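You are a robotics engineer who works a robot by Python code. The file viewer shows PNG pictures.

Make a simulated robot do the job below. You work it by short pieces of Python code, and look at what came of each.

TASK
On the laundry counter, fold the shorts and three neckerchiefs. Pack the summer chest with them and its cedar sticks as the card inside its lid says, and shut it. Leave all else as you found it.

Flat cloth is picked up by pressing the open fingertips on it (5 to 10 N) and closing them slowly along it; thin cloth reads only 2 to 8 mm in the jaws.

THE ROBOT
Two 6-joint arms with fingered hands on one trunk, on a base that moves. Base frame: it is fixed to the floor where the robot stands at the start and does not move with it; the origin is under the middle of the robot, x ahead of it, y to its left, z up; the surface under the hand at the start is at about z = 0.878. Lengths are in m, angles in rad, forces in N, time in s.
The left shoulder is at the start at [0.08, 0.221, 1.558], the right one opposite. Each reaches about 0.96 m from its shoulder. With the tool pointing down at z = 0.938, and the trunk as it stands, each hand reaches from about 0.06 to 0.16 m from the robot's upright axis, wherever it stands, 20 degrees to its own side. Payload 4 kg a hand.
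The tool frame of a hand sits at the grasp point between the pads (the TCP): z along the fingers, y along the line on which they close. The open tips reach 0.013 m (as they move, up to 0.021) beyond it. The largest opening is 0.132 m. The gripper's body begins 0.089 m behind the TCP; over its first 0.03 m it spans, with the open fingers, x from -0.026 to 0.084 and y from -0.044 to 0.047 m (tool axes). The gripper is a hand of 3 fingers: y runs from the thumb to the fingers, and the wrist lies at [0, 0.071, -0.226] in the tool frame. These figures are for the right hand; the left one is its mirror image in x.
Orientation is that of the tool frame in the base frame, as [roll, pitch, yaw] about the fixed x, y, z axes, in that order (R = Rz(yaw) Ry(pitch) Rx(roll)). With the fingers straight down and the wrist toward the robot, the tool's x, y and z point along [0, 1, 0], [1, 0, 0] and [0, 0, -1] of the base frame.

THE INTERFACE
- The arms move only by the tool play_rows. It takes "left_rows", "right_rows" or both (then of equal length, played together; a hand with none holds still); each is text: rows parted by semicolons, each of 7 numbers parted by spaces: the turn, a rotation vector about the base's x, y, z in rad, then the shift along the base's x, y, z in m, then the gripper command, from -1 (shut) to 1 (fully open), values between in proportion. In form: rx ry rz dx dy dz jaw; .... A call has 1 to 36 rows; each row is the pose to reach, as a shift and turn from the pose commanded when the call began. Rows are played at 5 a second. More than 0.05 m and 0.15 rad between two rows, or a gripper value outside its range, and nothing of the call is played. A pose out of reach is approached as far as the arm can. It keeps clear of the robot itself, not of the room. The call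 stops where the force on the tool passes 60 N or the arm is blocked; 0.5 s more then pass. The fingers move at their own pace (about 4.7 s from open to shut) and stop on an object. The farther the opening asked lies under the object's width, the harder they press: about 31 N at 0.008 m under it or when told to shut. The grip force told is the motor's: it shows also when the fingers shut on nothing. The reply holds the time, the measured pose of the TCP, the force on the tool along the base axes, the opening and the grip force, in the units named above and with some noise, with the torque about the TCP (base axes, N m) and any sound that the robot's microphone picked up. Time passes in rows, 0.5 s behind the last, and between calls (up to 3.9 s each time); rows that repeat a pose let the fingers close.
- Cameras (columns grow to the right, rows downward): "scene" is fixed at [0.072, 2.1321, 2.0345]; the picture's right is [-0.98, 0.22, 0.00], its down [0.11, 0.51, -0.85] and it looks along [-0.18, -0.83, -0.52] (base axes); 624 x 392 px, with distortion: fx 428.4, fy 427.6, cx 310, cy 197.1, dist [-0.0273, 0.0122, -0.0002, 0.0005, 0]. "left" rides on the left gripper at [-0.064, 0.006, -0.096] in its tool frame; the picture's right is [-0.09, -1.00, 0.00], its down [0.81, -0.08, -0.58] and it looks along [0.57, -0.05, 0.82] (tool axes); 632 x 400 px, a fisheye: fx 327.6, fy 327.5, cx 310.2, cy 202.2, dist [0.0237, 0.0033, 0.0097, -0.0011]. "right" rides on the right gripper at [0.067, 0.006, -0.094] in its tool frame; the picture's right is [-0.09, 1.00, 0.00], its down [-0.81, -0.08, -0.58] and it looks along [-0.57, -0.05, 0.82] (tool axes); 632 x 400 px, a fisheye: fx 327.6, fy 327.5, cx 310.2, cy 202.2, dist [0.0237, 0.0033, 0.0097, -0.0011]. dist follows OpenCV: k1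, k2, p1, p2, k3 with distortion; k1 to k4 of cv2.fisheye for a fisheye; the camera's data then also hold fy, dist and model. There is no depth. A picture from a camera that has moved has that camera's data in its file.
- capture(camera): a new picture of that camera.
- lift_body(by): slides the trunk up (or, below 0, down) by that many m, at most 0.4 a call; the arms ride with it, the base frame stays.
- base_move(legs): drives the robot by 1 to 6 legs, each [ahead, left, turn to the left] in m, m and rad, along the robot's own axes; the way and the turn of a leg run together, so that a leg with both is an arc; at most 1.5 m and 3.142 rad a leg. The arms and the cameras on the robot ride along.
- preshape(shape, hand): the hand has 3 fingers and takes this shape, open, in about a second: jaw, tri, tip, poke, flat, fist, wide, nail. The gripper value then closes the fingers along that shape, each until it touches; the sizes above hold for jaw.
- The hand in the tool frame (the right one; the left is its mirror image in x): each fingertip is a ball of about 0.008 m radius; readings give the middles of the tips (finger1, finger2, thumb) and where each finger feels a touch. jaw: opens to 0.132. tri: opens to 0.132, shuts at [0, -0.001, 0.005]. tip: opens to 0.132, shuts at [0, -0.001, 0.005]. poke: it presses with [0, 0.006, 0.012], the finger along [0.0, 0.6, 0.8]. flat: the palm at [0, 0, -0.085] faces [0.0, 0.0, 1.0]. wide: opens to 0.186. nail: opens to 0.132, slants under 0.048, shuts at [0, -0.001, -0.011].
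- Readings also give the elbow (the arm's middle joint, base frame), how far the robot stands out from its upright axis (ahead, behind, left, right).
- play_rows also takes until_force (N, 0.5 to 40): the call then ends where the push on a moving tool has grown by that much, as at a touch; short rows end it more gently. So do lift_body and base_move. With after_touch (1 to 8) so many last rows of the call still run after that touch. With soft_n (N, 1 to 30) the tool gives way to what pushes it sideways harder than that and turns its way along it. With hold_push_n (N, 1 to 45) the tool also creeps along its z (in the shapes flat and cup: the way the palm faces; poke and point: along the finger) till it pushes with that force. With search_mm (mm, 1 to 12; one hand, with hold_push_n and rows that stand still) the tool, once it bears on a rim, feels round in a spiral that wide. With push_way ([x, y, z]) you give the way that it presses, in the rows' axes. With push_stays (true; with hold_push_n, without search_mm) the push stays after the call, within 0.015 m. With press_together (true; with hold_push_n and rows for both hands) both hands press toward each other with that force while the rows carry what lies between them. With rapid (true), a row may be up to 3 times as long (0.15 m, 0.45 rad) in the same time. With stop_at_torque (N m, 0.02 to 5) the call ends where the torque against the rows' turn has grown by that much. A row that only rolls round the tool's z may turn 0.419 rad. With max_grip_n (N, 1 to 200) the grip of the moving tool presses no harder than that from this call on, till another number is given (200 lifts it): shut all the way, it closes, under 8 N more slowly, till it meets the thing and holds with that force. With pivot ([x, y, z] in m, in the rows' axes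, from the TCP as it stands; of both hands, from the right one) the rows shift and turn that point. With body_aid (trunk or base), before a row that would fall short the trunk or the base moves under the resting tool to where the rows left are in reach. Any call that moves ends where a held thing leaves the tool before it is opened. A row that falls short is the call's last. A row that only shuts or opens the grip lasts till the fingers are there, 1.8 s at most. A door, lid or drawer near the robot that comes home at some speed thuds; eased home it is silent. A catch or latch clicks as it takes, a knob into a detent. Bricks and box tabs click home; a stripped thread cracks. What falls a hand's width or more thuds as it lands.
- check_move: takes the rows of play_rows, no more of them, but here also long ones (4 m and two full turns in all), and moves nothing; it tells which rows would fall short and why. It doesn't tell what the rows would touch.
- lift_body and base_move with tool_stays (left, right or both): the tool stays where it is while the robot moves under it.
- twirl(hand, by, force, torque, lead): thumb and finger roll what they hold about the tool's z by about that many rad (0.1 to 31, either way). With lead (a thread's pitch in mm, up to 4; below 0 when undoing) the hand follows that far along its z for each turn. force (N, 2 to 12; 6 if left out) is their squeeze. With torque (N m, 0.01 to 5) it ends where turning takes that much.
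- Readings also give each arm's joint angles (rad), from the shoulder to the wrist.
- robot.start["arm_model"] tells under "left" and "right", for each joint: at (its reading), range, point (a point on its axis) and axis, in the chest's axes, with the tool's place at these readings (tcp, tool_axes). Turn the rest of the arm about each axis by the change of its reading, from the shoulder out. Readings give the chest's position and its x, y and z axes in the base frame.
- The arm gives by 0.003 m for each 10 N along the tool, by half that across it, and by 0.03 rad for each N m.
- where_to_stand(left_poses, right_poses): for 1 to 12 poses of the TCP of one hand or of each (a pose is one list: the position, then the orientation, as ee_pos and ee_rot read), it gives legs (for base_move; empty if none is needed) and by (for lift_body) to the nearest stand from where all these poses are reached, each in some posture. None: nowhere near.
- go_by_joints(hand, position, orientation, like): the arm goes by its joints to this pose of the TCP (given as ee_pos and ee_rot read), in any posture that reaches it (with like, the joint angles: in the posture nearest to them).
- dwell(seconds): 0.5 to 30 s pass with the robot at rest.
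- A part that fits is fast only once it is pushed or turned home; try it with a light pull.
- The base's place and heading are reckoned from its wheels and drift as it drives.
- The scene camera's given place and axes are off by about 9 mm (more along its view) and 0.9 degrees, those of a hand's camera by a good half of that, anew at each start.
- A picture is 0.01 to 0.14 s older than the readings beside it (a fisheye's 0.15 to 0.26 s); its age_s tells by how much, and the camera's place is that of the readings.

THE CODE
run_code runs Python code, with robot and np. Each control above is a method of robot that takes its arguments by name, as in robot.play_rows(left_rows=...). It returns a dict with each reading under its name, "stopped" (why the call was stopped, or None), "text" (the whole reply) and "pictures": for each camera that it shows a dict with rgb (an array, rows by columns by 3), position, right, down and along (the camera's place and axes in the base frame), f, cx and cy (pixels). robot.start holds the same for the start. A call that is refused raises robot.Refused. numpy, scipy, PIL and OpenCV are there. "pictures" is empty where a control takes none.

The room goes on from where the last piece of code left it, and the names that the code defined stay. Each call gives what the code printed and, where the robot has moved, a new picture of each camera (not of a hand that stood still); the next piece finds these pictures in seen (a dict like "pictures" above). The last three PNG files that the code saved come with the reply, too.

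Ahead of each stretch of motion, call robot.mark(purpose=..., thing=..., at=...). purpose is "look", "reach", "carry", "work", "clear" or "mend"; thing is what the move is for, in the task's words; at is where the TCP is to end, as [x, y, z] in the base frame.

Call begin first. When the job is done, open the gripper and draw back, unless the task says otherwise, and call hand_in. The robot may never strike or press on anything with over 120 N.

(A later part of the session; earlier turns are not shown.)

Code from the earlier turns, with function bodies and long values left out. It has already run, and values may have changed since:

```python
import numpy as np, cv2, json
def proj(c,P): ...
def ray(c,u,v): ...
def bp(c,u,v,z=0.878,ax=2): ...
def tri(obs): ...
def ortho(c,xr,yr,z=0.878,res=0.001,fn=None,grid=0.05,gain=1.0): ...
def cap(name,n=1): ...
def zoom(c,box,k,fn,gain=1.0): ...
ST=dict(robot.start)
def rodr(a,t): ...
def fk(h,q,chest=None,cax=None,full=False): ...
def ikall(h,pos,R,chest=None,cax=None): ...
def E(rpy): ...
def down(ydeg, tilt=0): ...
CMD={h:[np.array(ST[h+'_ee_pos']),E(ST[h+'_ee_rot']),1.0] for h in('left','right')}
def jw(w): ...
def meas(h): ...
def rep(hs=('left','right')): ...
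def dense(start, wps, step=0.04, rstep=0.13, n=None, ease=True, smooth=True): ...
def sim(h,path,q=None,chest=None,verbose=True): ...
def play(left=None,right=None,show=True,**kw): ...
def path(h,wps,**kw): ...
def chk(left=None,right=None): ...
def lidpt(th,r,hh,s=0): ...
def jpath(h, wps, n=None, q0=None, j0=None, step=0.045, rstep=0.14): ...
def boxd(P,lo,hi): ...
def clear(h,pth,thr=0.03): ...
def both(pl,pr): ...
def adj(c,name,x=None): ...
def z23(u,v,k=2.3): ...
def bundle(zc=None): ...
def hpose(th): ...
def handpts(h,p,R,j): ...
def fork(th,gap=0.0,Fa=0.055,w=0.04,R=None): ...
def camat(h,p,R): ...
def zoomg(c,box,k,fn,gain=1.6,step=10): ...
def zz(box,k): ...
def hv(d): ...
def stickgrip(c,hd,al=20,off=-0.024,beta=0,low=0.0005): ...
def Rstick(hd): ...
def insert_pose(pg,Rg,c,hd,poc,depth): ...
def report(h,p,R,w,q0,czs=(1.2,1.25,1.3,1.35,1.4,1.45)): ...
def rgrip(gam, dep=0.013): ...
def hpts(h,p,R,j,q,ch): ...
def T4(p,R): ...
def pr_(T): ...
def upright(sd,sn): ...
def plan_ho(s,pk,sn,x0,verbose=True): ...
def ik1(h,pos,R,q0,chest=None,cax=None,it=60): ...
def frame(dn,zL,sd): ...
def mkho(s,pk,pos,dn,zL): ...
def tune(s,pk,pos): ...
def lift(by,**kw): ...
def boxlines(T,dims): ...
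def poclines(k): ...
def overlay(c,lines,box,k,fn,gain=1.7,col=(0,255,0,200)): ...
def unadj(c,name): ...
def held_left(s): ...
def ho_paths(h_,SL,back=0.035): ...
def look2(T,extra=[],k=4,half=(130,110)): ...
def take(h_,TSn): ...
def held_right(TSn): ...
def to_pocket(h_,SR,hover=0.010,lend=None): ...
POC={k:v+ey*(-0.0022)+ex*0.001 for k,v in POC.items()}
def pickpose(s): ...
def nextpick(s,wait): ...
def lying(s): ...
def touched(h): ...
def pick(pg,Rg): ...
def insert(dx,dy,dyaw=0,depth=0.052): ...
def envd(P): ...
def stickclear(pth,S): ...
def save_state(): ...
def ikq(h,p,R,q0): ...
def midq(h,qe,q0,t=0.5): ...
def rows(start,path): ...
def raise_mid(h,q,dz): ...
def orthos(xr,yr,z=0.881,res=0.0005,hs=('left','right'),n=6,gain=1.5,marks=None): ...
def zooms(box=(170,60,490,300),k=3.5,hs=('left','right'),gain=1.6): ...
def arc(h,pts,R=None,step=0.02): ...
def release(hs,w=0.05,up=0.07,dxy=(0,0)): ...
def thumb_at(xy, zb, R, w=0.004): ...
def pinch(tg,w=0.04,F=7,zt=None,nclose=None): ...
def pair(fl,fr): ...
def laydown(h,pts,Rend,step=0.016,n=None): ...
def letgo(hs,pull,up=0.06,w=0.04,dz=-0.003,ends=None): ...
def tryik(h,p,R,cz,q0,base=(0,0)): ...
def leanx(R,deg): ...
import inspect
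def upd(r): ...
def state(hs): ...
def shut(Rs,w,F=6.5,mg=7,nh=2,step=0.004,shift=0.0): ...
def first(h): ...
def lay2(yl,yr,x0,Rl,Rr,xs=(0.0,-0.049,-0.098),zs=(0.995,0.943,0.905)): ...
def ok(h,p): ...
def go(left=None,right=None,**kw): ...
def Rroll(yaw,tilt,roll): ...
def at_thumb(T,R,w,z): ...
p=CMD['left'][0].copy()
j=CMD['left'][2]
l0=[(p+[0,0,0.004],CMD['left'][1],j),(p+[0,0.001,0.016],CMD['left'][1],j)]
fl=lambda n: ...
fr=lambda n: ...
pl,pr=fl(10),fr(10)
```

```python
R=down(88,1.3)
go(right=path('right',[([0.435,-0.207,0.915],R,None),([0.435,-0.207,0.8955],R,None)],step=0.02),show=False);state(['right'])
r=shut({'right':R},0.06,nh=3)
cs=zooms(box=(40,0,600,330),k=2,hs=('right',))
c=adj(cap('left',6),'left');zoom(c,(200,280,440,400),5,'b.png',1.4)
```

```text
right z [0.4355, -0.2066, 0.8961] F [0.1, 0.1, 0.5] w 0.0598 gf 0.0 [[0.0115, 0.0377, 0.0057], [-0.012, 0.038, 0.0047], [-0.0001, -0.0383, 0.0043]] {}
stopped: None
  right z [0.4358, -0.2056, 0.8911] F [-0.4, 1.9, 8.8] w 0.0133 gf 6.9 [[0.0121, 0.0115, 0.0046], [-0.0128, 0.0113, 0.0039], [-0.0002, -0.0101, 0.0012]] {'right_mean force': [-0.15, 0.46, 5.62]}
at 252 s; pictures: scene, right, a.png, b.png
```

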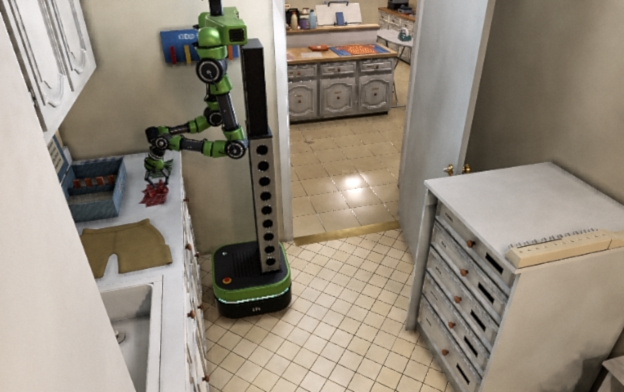

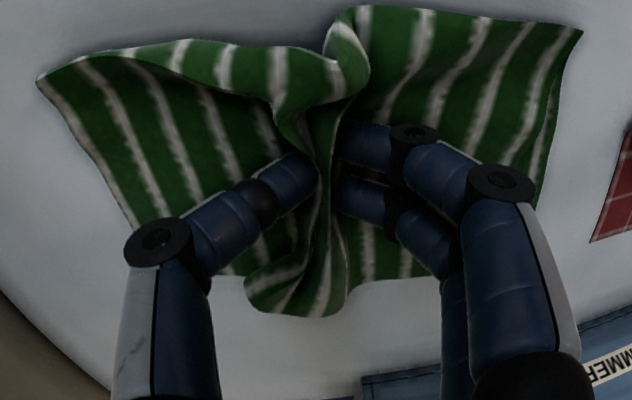

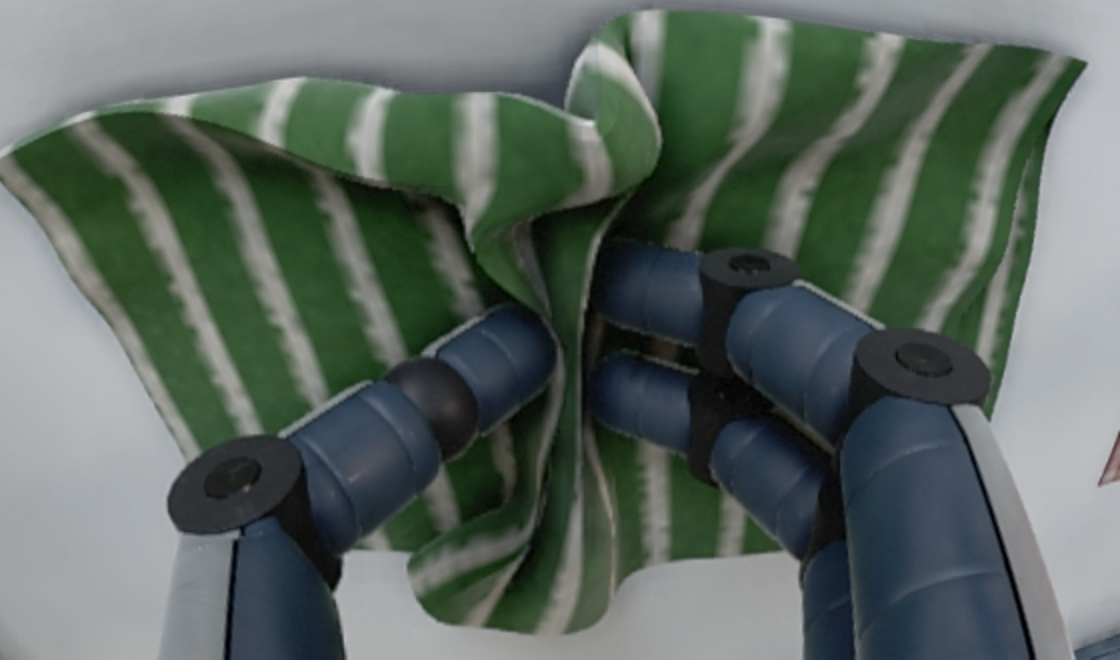

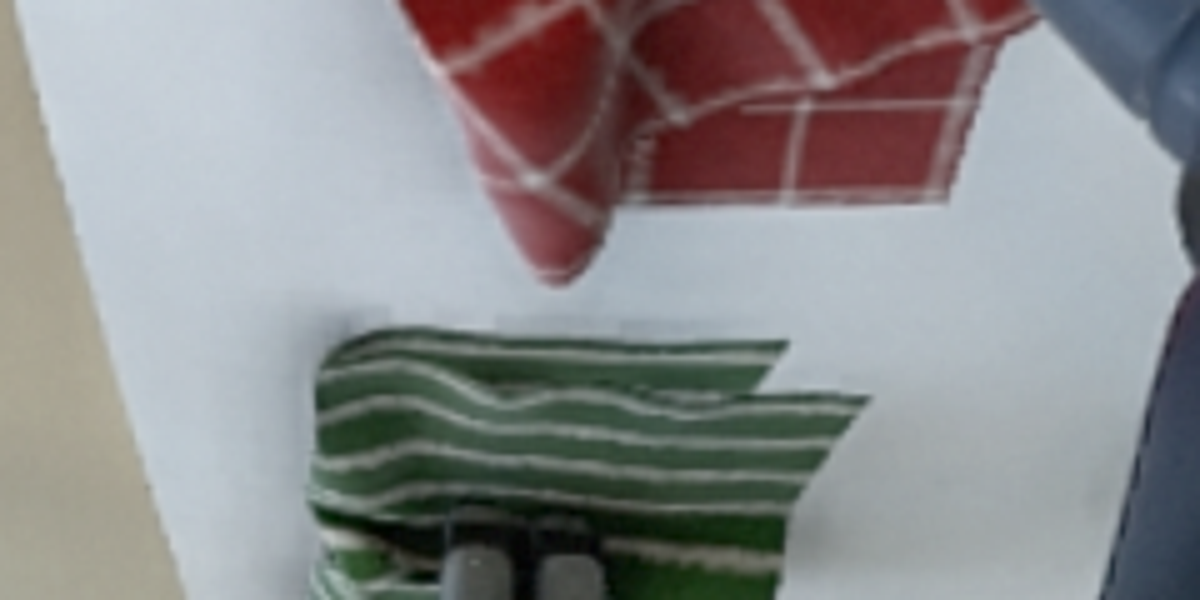

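```python
robot.mark(purpose="work",thing="green neckerchief",at=[0.45,-0.20,1.04])
f=first('right')
pr=f+dense(f[-1],[([0.436,-0.206,0.95],down(90,1.3),-1),([0.44,-0.205,1.0],down(100,0),-1),([0.45,-0.20,1.04],down(118,0),-1)],step=0.022)
clear('right',pr);go(right=pr,max_grip_n=25);state(['right'])
cs=zooms(box=(100,40,560,400),k=2.4)
```

```text
right n 11 bad rows [] maxerr 0.0001 max dq 0.12 qend [-0.24 -0.05  2.02 -0.68 -1.72 -2.01] q5 range -1.83 -1.7 wrist [ 0.42 -0.14  1.12] [ 0.44 -0.14  1.27]
   near: {'counter': (0.001, 'f1', 0)}
t 254.7 stopped None chest [0.001, -0.0, 1.5448]
  right pos [0.4495, -0.2012, 1.0367] rot [-3.142, -0.009, -2.656] F [0.0, 0.4, -0.1] T [-0.06, 0.0, -0.02] w 0.009 gf 24.3 q [-0.241, -0.056, 0.0, 2.016, -0.684, -1.724, -2.009]
  right z [0.4495, -0.2012, 1.0367] F [0.0, 0.4, -0.1] w 0.009 gf 24.3 [[0.0114, 0.0068, 0.003], [-0.0122, 0.0091, 0.0047], [0.0, -0.0069, -0.0001]] {}
at 255 s; pictures: scene, right, a.png, b.png
```

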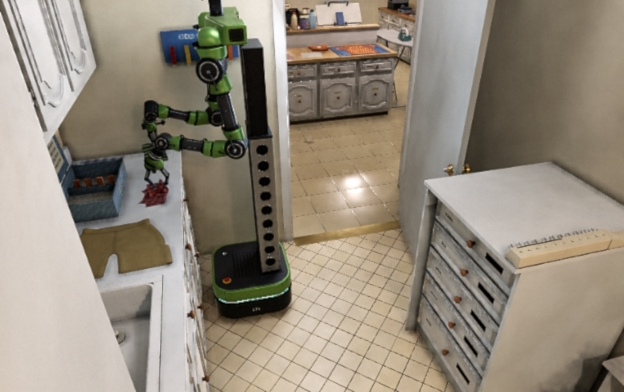

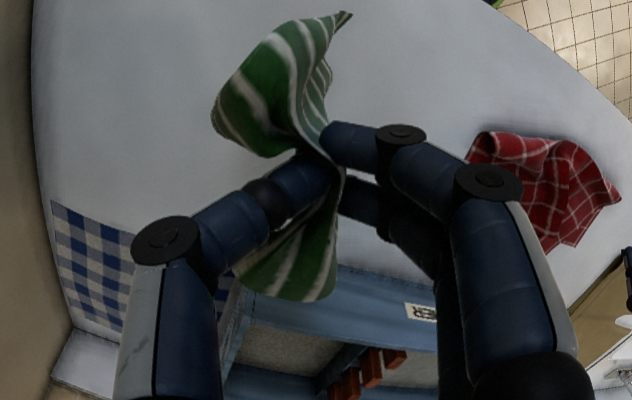

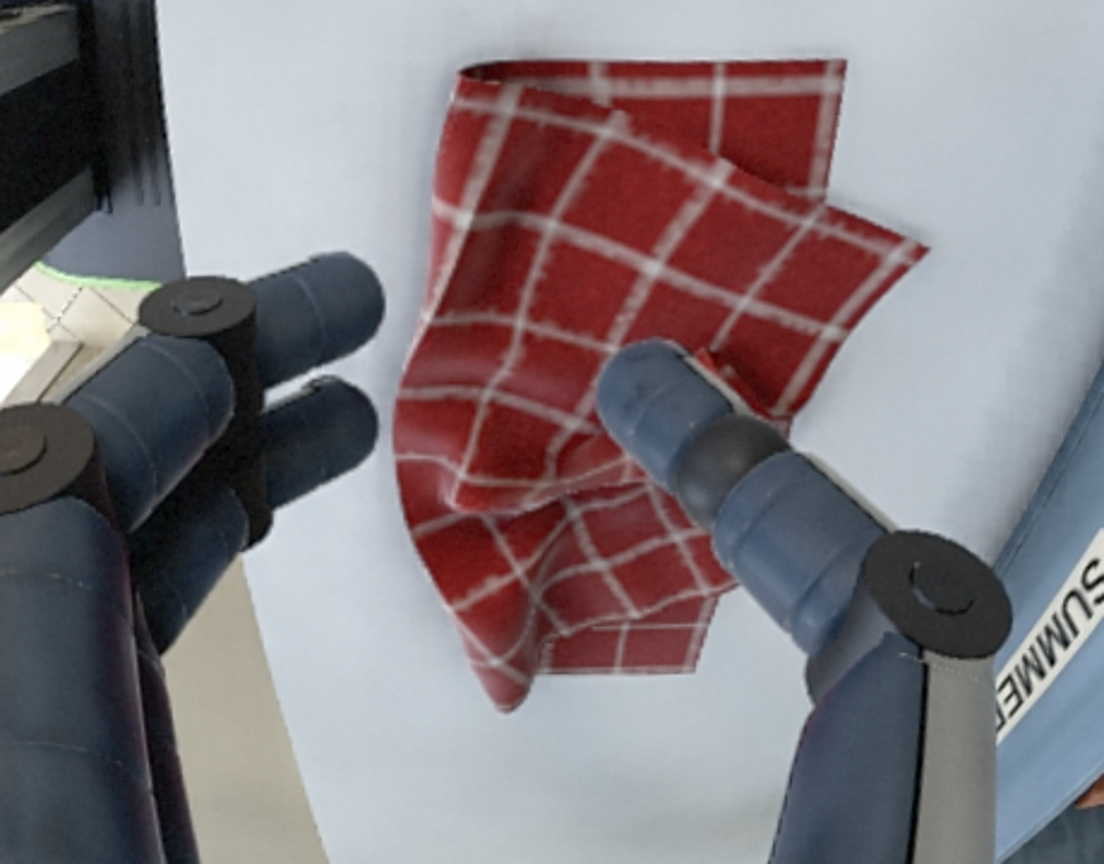

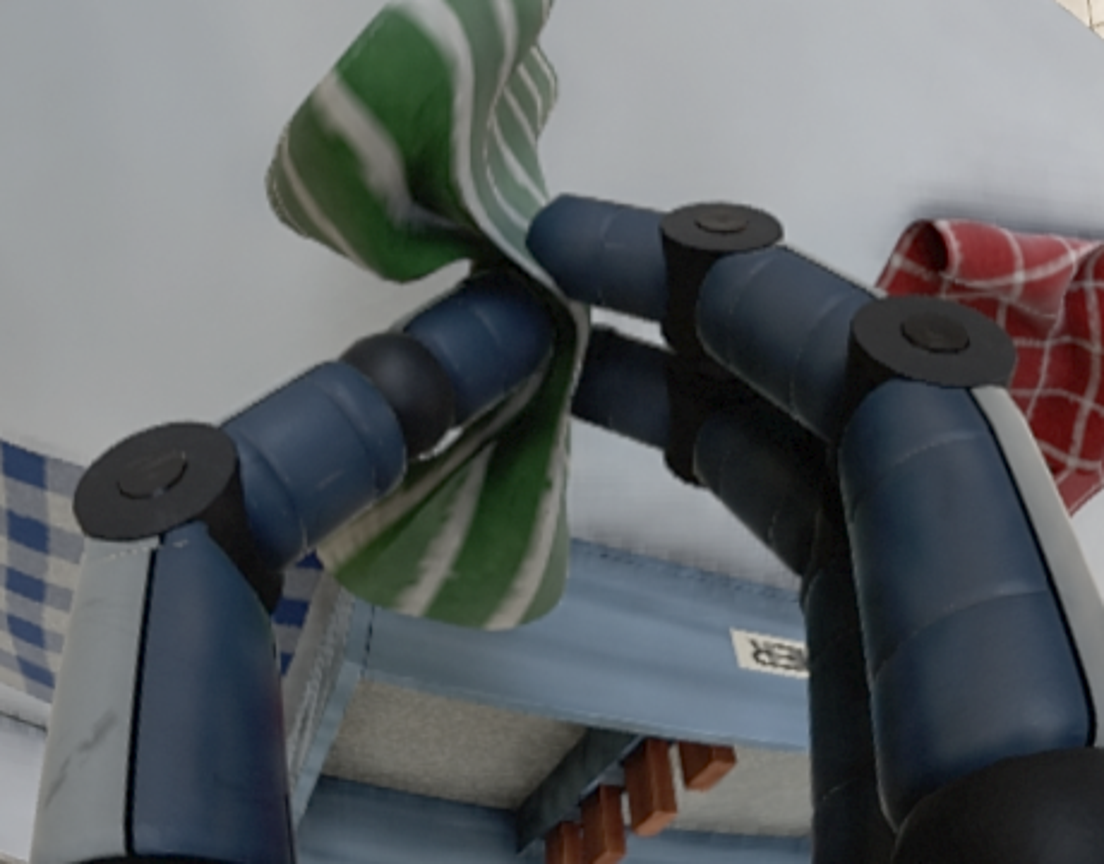

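```python
robot.mark(purpose="carry",thing="green neckerchief",at=[0.745,-0.10,0.908])
pr=jpath('right',[([0.53,-0.16,1.115],down(150,0),-1),([0.68,-0.105,1.125],down(178,-8),-1),([0.815,-0.098,1.045],down(182,-20),-1)],step=0.035,rstep=0.12)
clear('right',pr);both([tuple(CMD['left'])],pr);go(right=pr);state(['right'])
cr=adj(cap('right',6),'right');zoom(cr,(0,0,632,400),2,'a.png',1.8)
sc=cap('scene',8);zoom(sc,(50,120,150,220),9,'b.png',1.3)
```

```text
right n 16 bad rows [] maxerr 0.0001 max dq 0.17 qend [-0.2   0.67  0.89 -0.28 -0.54 -2.82] q5 range -1.72 -0.54 wrist [ 0.42 -0.14  1.23] [ 0.67 -0.1   1.36]
   near: {}
   arms apart: (0.21, 0, (np.int64(13), np.int64(13)))
t 259.8 stopped None chest [0.0018, 0.0002, 1.5448]
  right pos [0.8143, -0.0996, 1.0419] rot [-2.793, -0.003, -1.541] F [0.3, 0.7, 0.1] T [-0.11, 0.05, -0.06] w 0.0085 gf 25.5 q [-0.197, 0.656, 0.0, 0.906, -0.286, -0.538, -2.813]
  right z [0.8143, -0.0996, 1.0419] F [0.3, 0.7, 0.1] w 0.0085 gf 25.5 [[0.0114, 0.0068, 0.003], [-0.0122, 0.0091, 0.0047], [0.0, -0.0069, -0.0001]] {}
at 260 s; pictures: scene, right, a.png, b.png
```

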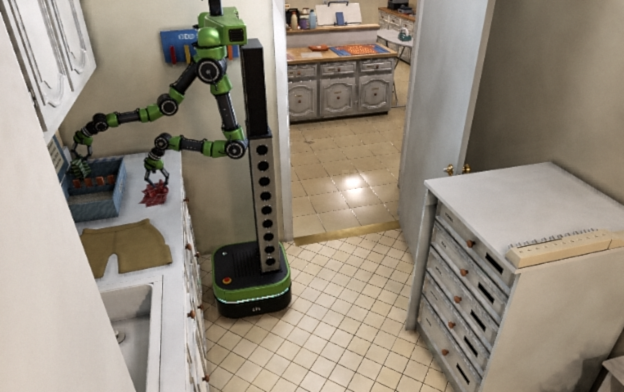

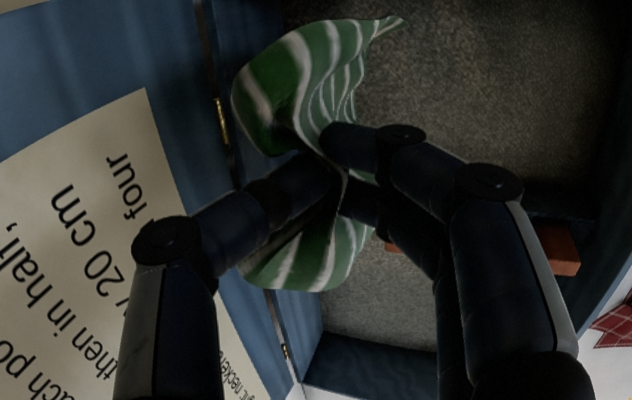

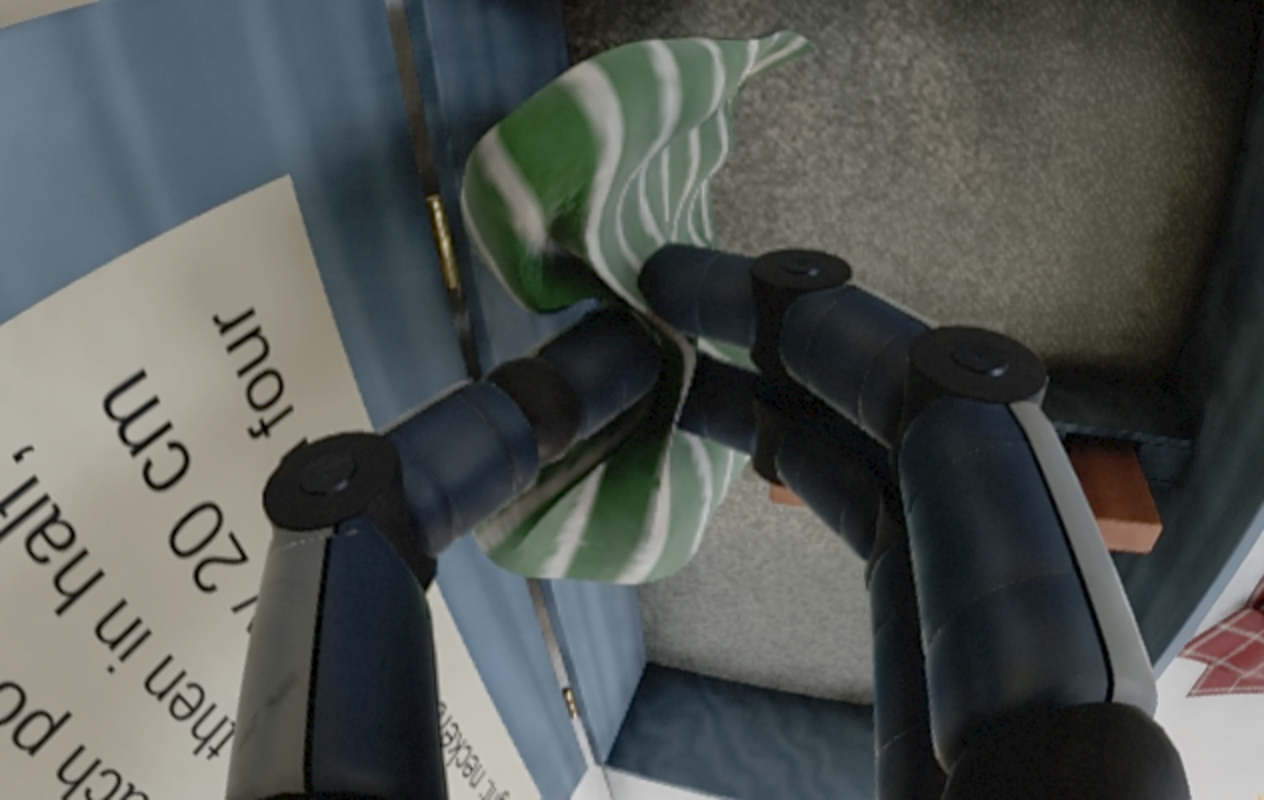

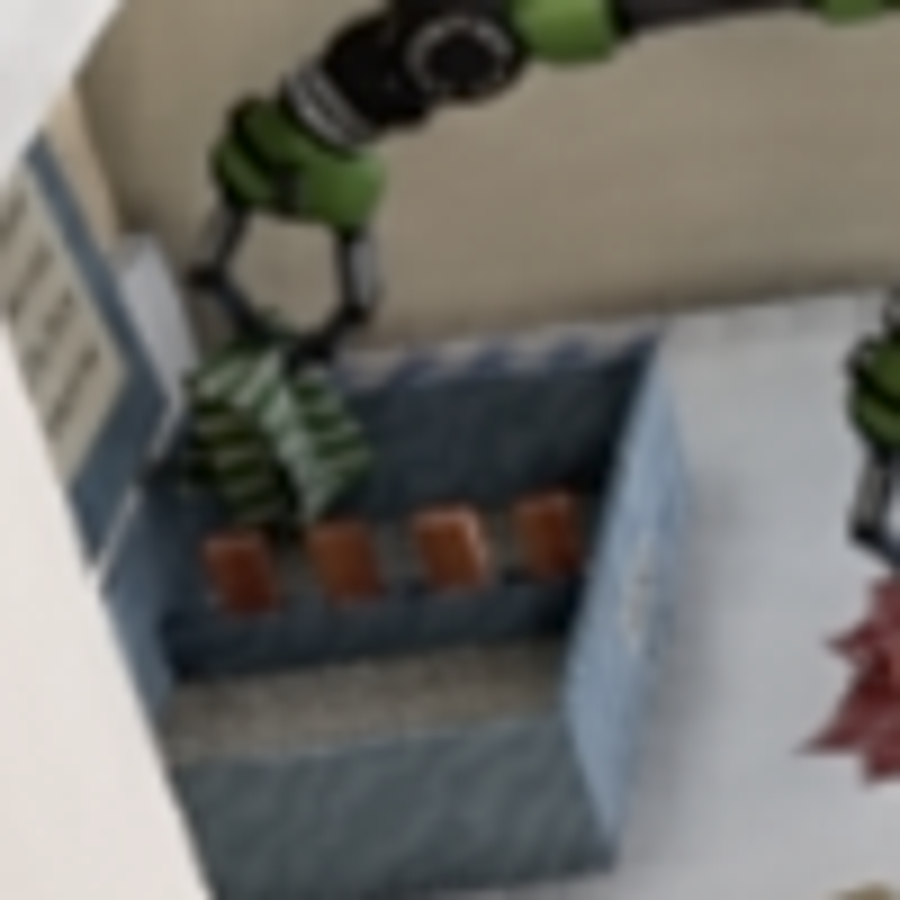

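```python
print(np.round(POC,4))
def laychest(z0=0.0,y=-0.104,xa=0.840,dx=0.0):
    pts=[(xa,y,1.003+z0),(xa-0.020,y-0.001,0.977+z0),(xa-0.058,y-0.002,0.938+z0),(xa-0.094+dx,y-0.004,0.913+z0)]
    return path('right',[(p,down(182,t),-1) for p,t in zip(pts,(-20,-20,-20,-20))],step=0.016)
def opendraw(start,w=0.034,up=0.05):
    p,R,j=start;u=np.array([-1,-0.04,0])
    a=[(p+u*0.004+[0,0,-0.002],R,jw(0.014)),(p+u*0.008+[0,0,-0.002],R,jw(0.019)),(p+u*0.012+[0,0,-0.001],R,jw(0.024)),(p+u*0.017+[0,0,0.003],R,jw(0.029)),(p+u*0.021+[0,0,0.012],R,jw(w))]
    return a+dense(a[-1],[(p+u*0.024+[0,0,0.035],down(182,-16),jw(w)),(p+u*0.02+[0,0,0.035+up],down(182,-12),jw(w))],step=0.025)
pr=laychest();po=opendraw(pr[-1]);clear('right',pr,0.04);clear('right',pr+po,0.04)
```

```text
Traceback (most recent call last):
  File "code116", line 1, in <module>
    print(np.round(POC,4))
          ~~~~~~~~^^^^^^^
TypeError: unsupported operand type(s) for *: 'dict' and 'float'
at 260 s; pictures: none, as the robot has not moved
```

```python
print(POC)
def laychest(z0=0.0,y=-0.104,xa=0.840,dx=0.0):
    pts=[(xa,y,1.003+z0),(xa-0.020,y-0.001,0.977+z0),(xa-0.058,y-0.002,0.938+z0),(xa-0.094+dx,y-0.004,0.913+z0)]
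    return path('right',[(p,down(182,t),-1) for p,t in zip(pts,(-20,-20,-20,-20))],step=0.016)
def opendraw(start,w=0.034,up=0.05):
    p,R,j=start;u=np.array([-1,-0.04,0])
    a=[(p+u*0.004+[0,0,-0.002],R,jw(0.014)),(p+u*0.008+[0,0,-0.002],R,jw(0.019)),(p+u*0.012+[0,0,-0.001],R,jw(0.024)),(p+u*0.017+[0,0,0.003],R,jw(0.029)),(p+u*0.021+[0,0,0.012],R,jw(w))]
    return a+dense(a[-1],[(p+u*0.024+[0,0,0.035],down(182,-16),jw(w)),(p+u*0.02+[0,0,0.035+up],down(182,-12),jw(w))],step=0.025)
pr=laychest();po=opendraw(pr[-1]);clear('right',pr,0.04);clear('right',pr+po,0.04)
```

```text
{4: array([ 0.8396, -0.0038,  0.924 ]), 3: array([ 0.7834, -0.0064,  0.924 ]), 2: array([ 0.7272, -0.009 ,  0.924 ]), 1: array([ 0.671 , -0.0115,  0.924 ])}
right n 13 bad rows [] maxerr 0.0002 max dq 0.24 qend [-0.2   0.51  0.76 -0.56 -0.28 -2.52] q5 range -0.49 -0.2 wrist [ 0.6  -0.11  1.1 ] [ 0.7  -0.1   1.23]
   near: {'counter': (0.02, 'f1', 12), 'chest': (0.014, 'cam', 12), 'lid': (0.039, 'kt', 3)}
right n 22 bad rows [] maxerr 0.0002 max dq 0.24 qend [-0.2   0.45  1.17 -0.19 -0.73 -2.89] q5 range -0.73 -0.2 wrist [ 0.58 -0.11  1.1 ] [ 0.7  -0.1   1.23]
   near: {'counter': (0.014, 'f1', 14), 'chest': (0.012, 'cam', 13), 'lid': (0.039, 'kt', 3)}
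at 260 s; pictures: none, as the robot has not moved
```

```python
def RC(t,rl=4):
    R=down(182,t);A=rodr(R[:,1],np.radians(rl))@R;B=rodr(R[:,1],-np.radians(rl))@R
    return A if A[2,0]>B[2,0] else B
def laychest(z0=0.0,y=-0.104,xa=0.840,dx=0.0):
    pts=[(xa,y,1.003+z0),(xa-0.020,y-0.001,0.977+z0),(xa-0.058,y-0.002,0.938+z0),(xa-0.094+dx,y-0.004,0.913+z0)]
    return path('right',[(p,RC(-20),-1) for p in pts],step=0.016)
pr=laychest();clear('right',pr+opendraw(pr[-1]),0.04)
go(right=pr);state(['right'])
cr=adj(cap('right',6),'right');zoom(cr,(0,0,632,400),2,'a.png',2.0)
sc=cap('scene',8);zoom(sc,(50,120,150,220),9,'b.png',1.3)
```

```text
right n 22 bad rows [3] maxerr 0.0021 max dq 0.40 qend [-0.2   0.45  1.17 -0.19 -0.73 -2.89] q5 range -0.73 -0.23 wrist [ 0.58 -0.11  1.1 ] [ 0.7  -0.09  1.23]
   near: {'counter': (0.014, 'f2', 15), 'chest': (0.015, 'k1', 18), 'lid': (0.039, 'kt', 3)}
right n 13 bad rows [3] maxerr 0.0021 max dq 0.40 qend [-0.23  0.53  0.73 -0.78 -0.32 -2.33] q5 range -0.49 -0.23 wrist [ 0.6 -0.1  1.1] [ 0.7  -0.09  1.23]
Traceback (most recent call last):
  File "code118", line 8, in <module>
    go(right=pr);state(['right'])
    ~~^^^^^^^^^^
  File "code104", line 5, in go
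    if p and not ok(h,p): sim(h,p);raise RuntimeError('unreachable '+h)
                                   ^^^^^^^^^^^^^^^^^^^^^^^^^^^^^^^^^^^^
RuntimeError: unreachable right
at 260 s; pictures: none, as the robot has not moved
```

```python
def laychest(z0=0.0,y=-0.104,xa=0.840,dx=0.0,ts=(-16,-15,-15,-17),rl=3):
    pts=[(xa,y,1.003+z0),(xa-0.020,y-0.001,0.977+z0),(xa-0.058,y-0.002,0.938+z0),(xa-0.094+dx,y-0.004,0.913+z0)]
    return path('right',[(p,RC(t,rl),-1) for p,t in zip(pts,ts)],step=0.016)
for ts in ((-16,-15,-15,-17),(-14,-12,-12,-15)):
    pr=laychest(ts=ts);clear('right',pr,0.04);chk(right=pr)
```

```text
right n 13 bad rows [3, 4, 5, 6] maxerr 0.0124 max dq 0.32 qend [-0.22  0.56  0.71 -0.61 -0.35 -2.49] q5 range -0.5 -0.25 wrist [ 0.61 -0.1   1.11] [ 0.71 -0.1   1.23]
   near: {'counter': (0.019, 'f2', 12), 'chest': (0.02, 'cam', 12), 'lid': (0.035, 'kt', 3)}
right hand would fall short: row 4, 5, 6, 7 (row 4: the arm is stretched; short by 0.011 m and 0.017 rad; another posture of the arm reaches the last pose; with body_aid the robot looks for a place from which the rows are in reach)
right fingertips at the last pose, as now bent (base frame): [[0.74, -0.122, 0.906], [0.738, -0.098, 0.903], [0.751, -0.11, 0.912]]
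right n 13 bad rows [2, 3, 4, 5, 6, 7] maxerr 0.0587 max dq 0.36 qend [-0.22  0.58  0.68 -0.55 -0.37 -2.54] q5 range -0.51 -0.27 wrist [ 0.62 -0.1   1.11] [ 0.71 -0.1   1.23]
   near: {'counter': (0.019, 'f2', 12), 'chest': (0.022, 'cam', 12), 'lid': (0.033, 'kt', 3)}
right hand would fall short: row 4, 5, 6, 7, 8 (row 4: the arm is stretched; short by 0.014 m and 0.035 rad; another posture of the arm reaches the last pose; with body_aid the robot looks for a place from which the rows are in reach)
right fingertips at the last pose, as now bent (base frame): [[0.74, -0.122, 0.906], [0.738, -0.098, 0.903], [0.751, -0.11, 0.911]]
at 260 s; pictures: scene
```

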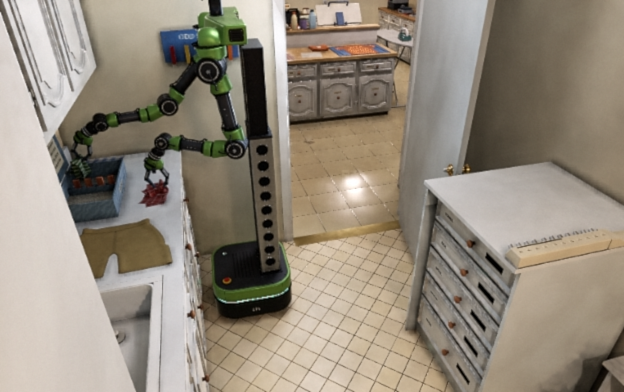

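```python
def laychest(z0=0.0,y=-0.104,xa=0.834,dx=0.0,ts=(-21,-21,-20,-19),rls=(0,0,1,3)):
    pts=[(xa,y,1.003+z0),(xa-0.020,y-0.001,0.977+z0),(xa-0.056,y-0.002,0.938+z0),(xa-0.090+dx,y-0.004,0.913+z0)]
    return path('right',[(p,RC(t,rl),-1) for p,t,rl in zip(pts,ts,rls)],step=0.016)
pr=laychest();clear('right',pr+opendraw(pr[-1]),0.04)
go(right=pr);state(['right'])
cr=adj(cap('right',6),'right');zoom(cr,(0,0,632,400),2,'a.png',2.0)
sc=cap('scene',8);zoom(sc,(50,120,150,220),9,'b.png',1.3)
```

```text
right n 21 bad rows [] maxerr 0.0002 max dq 0.15 qend [-0.2   0.45  1.18 -0.2  -0.74 -2.89] q5 range -0.74 -0.26 wrist [ 0.58 -0.11  1.1 ] [ 0.69 -0.1   1.22]
   near: {'counter': (0.014, 'f2', 13), 'chest': (0.014, 'k1', 17)}
t 262.6 stopped None chest [0.0015, 0.0002, 1.5448]
  right pos [0.743, -0.1099, 0.9096] rot [-2.81, -0.053, -1.556] F [0.8, 0.2, 0.4] T [-0.03, 0.11, -0.02] w 0.0085 gf 25.6 q [-0.223, 0.52, 0.0, 0.747, -0.707, -0.321, -2.398]
  right z [0.743, -0.1099, 0.9096] F [0.8, 0.2, 0.4] w 0.0085 gf 25.6 [[0.0114, 0.0068, 0.003], [-0.0119, 0.0086, 0.0043], [0.0, -0.0069, -0.0001]] {}
at 263 s; pictures: scene, right, a.png, b.png
```

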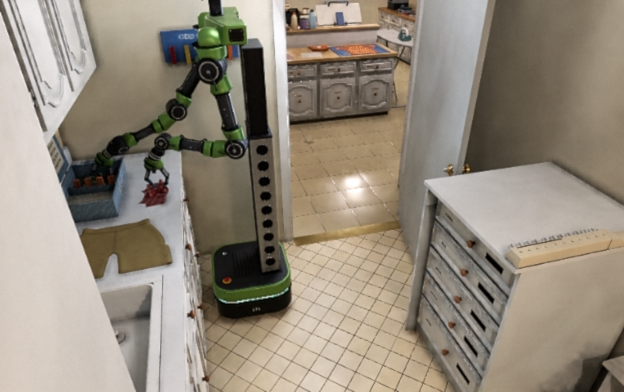

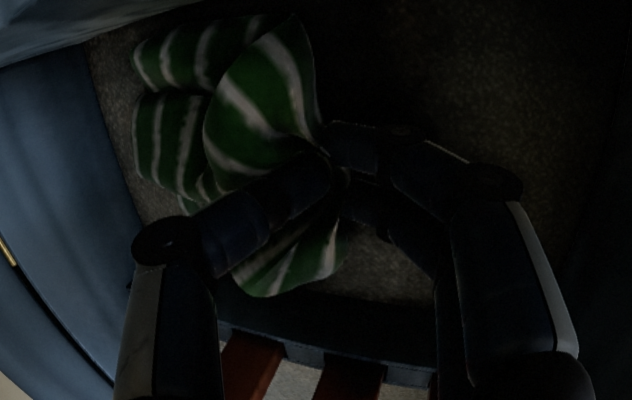

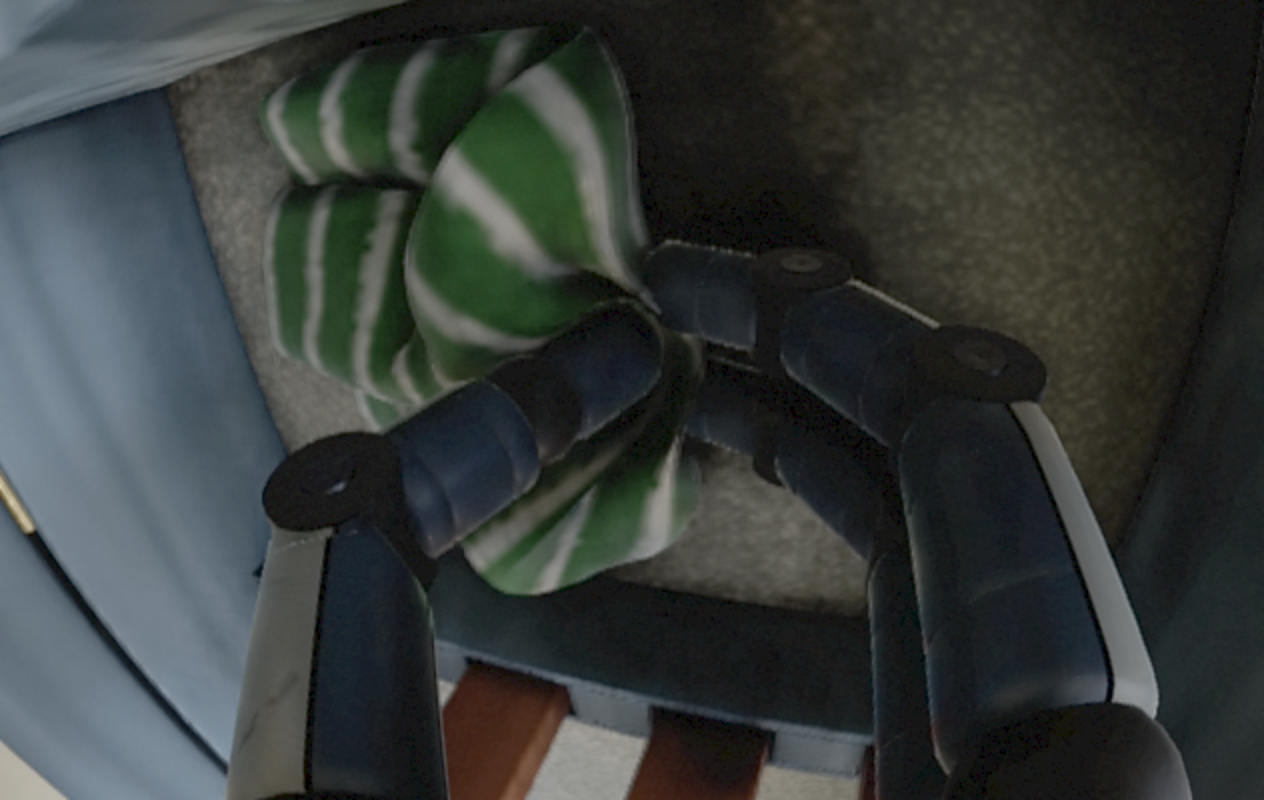

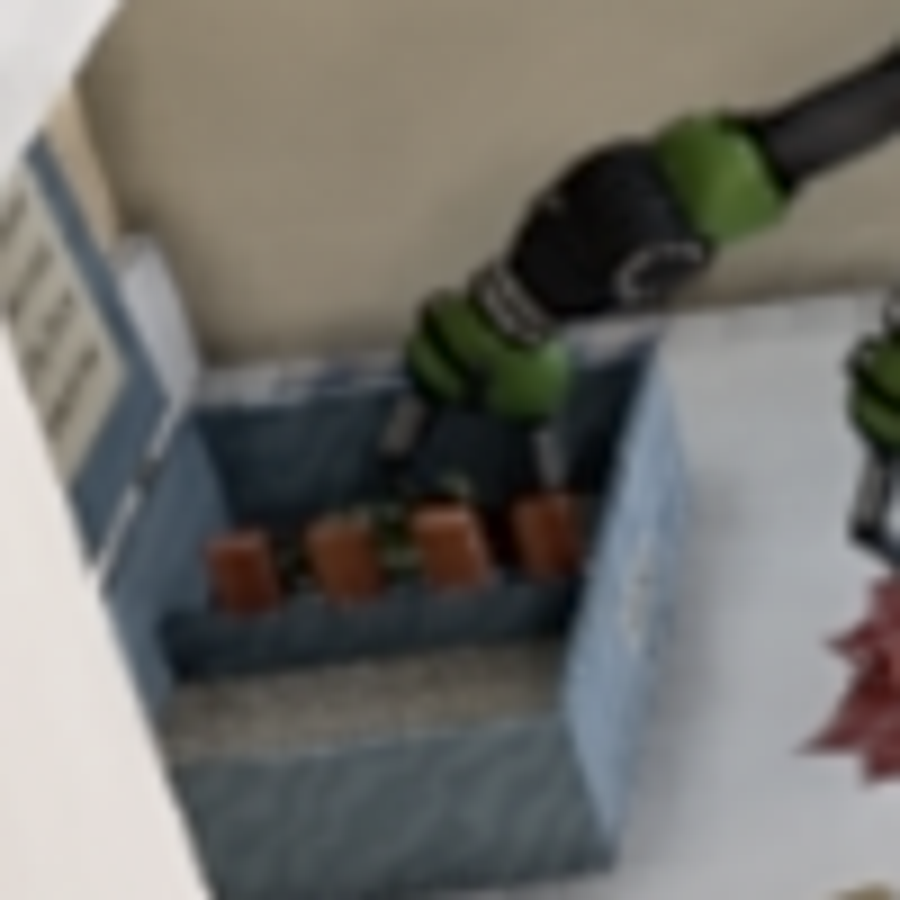

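```python
robot.mark(purpose="clear",thing="green neckerchief",at=[0.73,-0.10,1.01])
po=opendraw(tuple(CMD['right']),up=0.065);clear('right',po);go(right=po)
cr=adj(cap('right',8),'right');zoom(cr,(0,0,632,400),2,'a.png',2.2)
ortho(cr,(0.62,0.91),(-0.21,0.02),z=0.895,res=0.0003,fn='b.png',gain=2.2);
```

```text
right n 10 bad rows [] maxerr 0.0001 max dq 0.14 qend [-0.2   0.44  1.23 -0.19 -0.78 -2.91] q5 range -0.78 -0.33 wrist [ 0.58 -0.11  1.1 ] [ 0.61 -0.1   1.22]
   near: {'counter': (0.014, 'f2', 1), 'chest': (0.014, 'k1', 5)}
t 265.1 stopped None chest [0.0017, 0.0002, 1.5448]
  right pos [0.7229, -0.1108, 1.0099] rot [-2.936, -0.005, -1.539] F [0.4, 0.0, -0.1] T [0.0, 0.07, 0.01] w 0.0329 gf 0.0 q [-0.201, 0.436, 0.0, 1.232, -0.195, -0.782, -2.901]
at 265 s; pictures: scene, right, a.png, b.png
```

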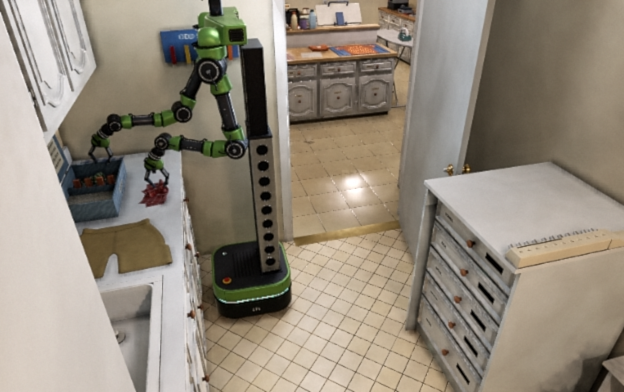

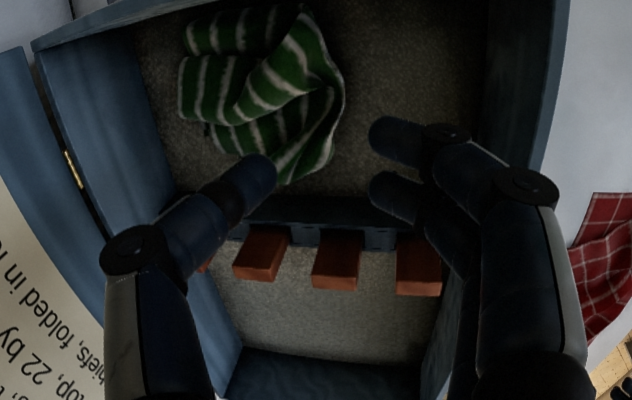

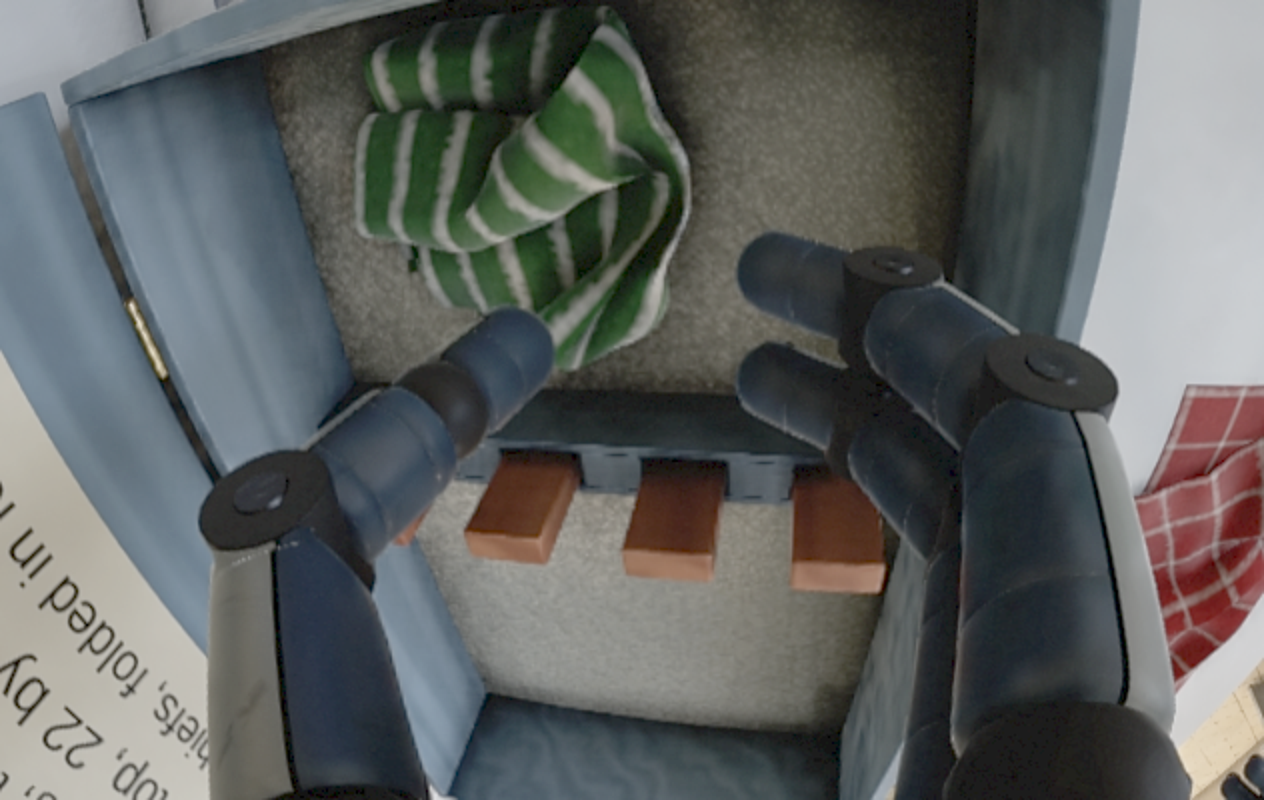

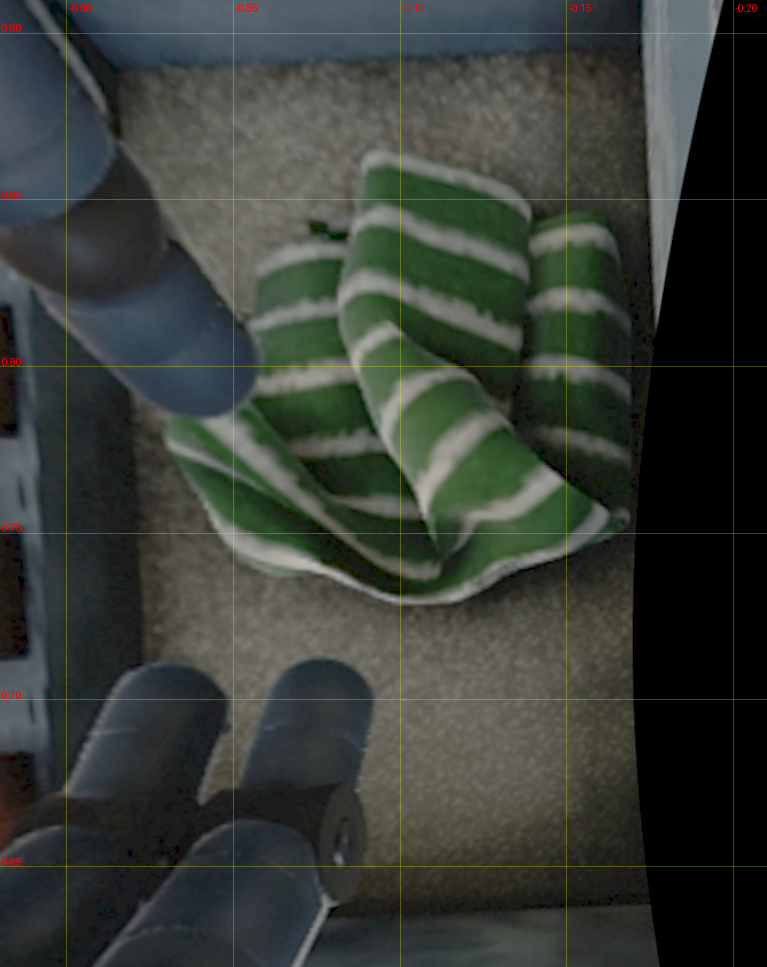

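```python
def RO(h,yaw,tilt,out):
    # hand leaned outward (camera side lower) by `out` degrees about its own y
    R=down(yaw,tilt);m=1 if h=='right' else -1
    A=rodr(R[:,1],np.radians(out))@R;B=rodr(R[:,1],-np.radians(out))@R
    return (A if m*A[2,0]<m*B[2,0] else B) if out>0 else (R if out==0 else (A if m*A[2,0]>m*B[2,0] else B))
def chk2(pl,pr):
    r=robot.check_move(left_rows=rows(CMD['left'],pl),right_rows=rows(CMD['right'],pr));return r['text'].split('left fingertips')[0].strip()
for d,out in ((0.075,0),(0.075,4),(0.075,7),(0.075,10),(0.085,4),(0.085,7)):
    yc=-0.06
    pl=[(np.array([0.45,0.12,1.0]),down(180),-0.4),(np.array([0.47,yc+d/2,0.9]),RO('left',180,0,out),-0.4)]
    pr=[(np.array([0.5,-0.15,1.05]),down(175),-0.4),(np.array([0.47,yc-d/2,0.9]),RO('right',180,0,out),-0.4)]
    print(d,out,chk2(pl,pr));both(pl[-1:],pr[-1:])
qL=np.array(ST['left_joint angles']);qR=np.array(ST['right_joint angles'])
for cz in (1.5448,1.48,1.42):
    print('cz',cz)
    for p,t in (((0.835,1.0),-20),((0.815,0.975),-20),((0.745,0.922),-18),((0.68,1.12),-8),((0.47,0.895),0),((0.5,1.1),0)):
        print('  ',p,tryik('left',[p[0],-0.062,p[1]],RO('left',182,t,7),cz,[-0.5,0.5,0,1.0,-0.5,-0.7,-2.3]),tryik('right',[p[0],-0.137,p[1]],RO('right',182,t,7),cz,qR))
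```

```text
0.075 0 left hand would fall short: row 2 (row 2: the arm would meet the other arm; short by 0.007 m and 0.0 rad; another posture of the arm reaches the last pose; with body_aid the robot looks for a place from which the rows are in reach)
   arms apart: (-0.029, 0, (np.int64(13), np.int64(13)))
0.075 4 every row is in reach
   arms apart: (0.003, 0, (np.int64(13), np.int64(13)))
0.075 7 every row is in reach
   arms apart: (0.026, 0, (np.int64(13), np.int64(13)))
0.075 10 every row is in reach
   arms apart: (0.034, 0, (np.int64(0), np.int64(1)))
0.085 4 every row is in reach
   arms apart: (0.013, 0, (np.int64(13), np.int64(13)))
0.085 7 every row is in reach
   arms apart: (0.036, 0, (np.int64(13), np.int64(13)))
cz 1.5448
   (0.835, 1.0) - -
   (0.815, 0.975) - -
   (0.745, 0.922) - -
   (0.68, 1.12) [-0.48, 0.55, 1.39, -0.32, -1.15, -2.58] -
   (0.47, 0.895) [-0.68, 0.09, 1.44, -0.45, -0.95, -2.23] [-0.17, -0.14, 1.68, 0.01, -0.83, -2.97]
   (0.5, 1.1) [-0.64, 0.22, 1.87, -0.33, -1.46, -2.5] [-0.15, 0.02, 2.12, 0.02, -1.44, -2.98]
cz 1.48
   (0.835, 1.0) - -
   (0.815, 0.975) [-0.41, 0.97, 0.31, -0.89, -0.38, -1.98] -
   (0.745, 0.922) [-0.46, 0.65, 0.77, -0.67, -0.53, -2.19] -
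   (0.68, 1.12) [-0.48, 0.61, 1.48, -0.3, -1.3, -2.63] -
   (0.47, 0.895) [-0.68, 0.08, 1.64, -0.4, -1.12, -2.32] [-0.17, -0.15, 1.88, 0.01, -1.02, -2.97]
   (0.5, 1.1) [-0.64, 0.3, 1.97, -0.33, -1.63, -2.56] [-0.15, 0.12, 2.22, 0.02, -1.64, -2.97]
cz 1.42
   (0.835, 1.0) [-0.4, 0.93, 0.64, -0.52, -0.6, -2.4] -
   (0.815, 0.975) [-0.41, 0.84, 0.74, -0.53, -0.62, -2.39] -
   (0.745, 0.922) [-0.46, 0.61, 1.02, -0.51, -0.71, -2.39] -
   (0.68, 1.12) [-0.48, 0.69, 1.54, -0.29, -1.43, -2.67] -
   (0.47, 0.895) [-0.68, 0.09, 1.79, -0.37, -1.28, -2.39] [-0.17, -0.13, 2.03, 0.01, -1.2, -2.97]
   (0.5, 1.1) [-0.64, 0.4, 2.03, -0.34, -1.78, -2.61] [-0.15, 0.25, 2.29, 0.02, -1.83, -2.97]
at 265 s; pictures: scene
```

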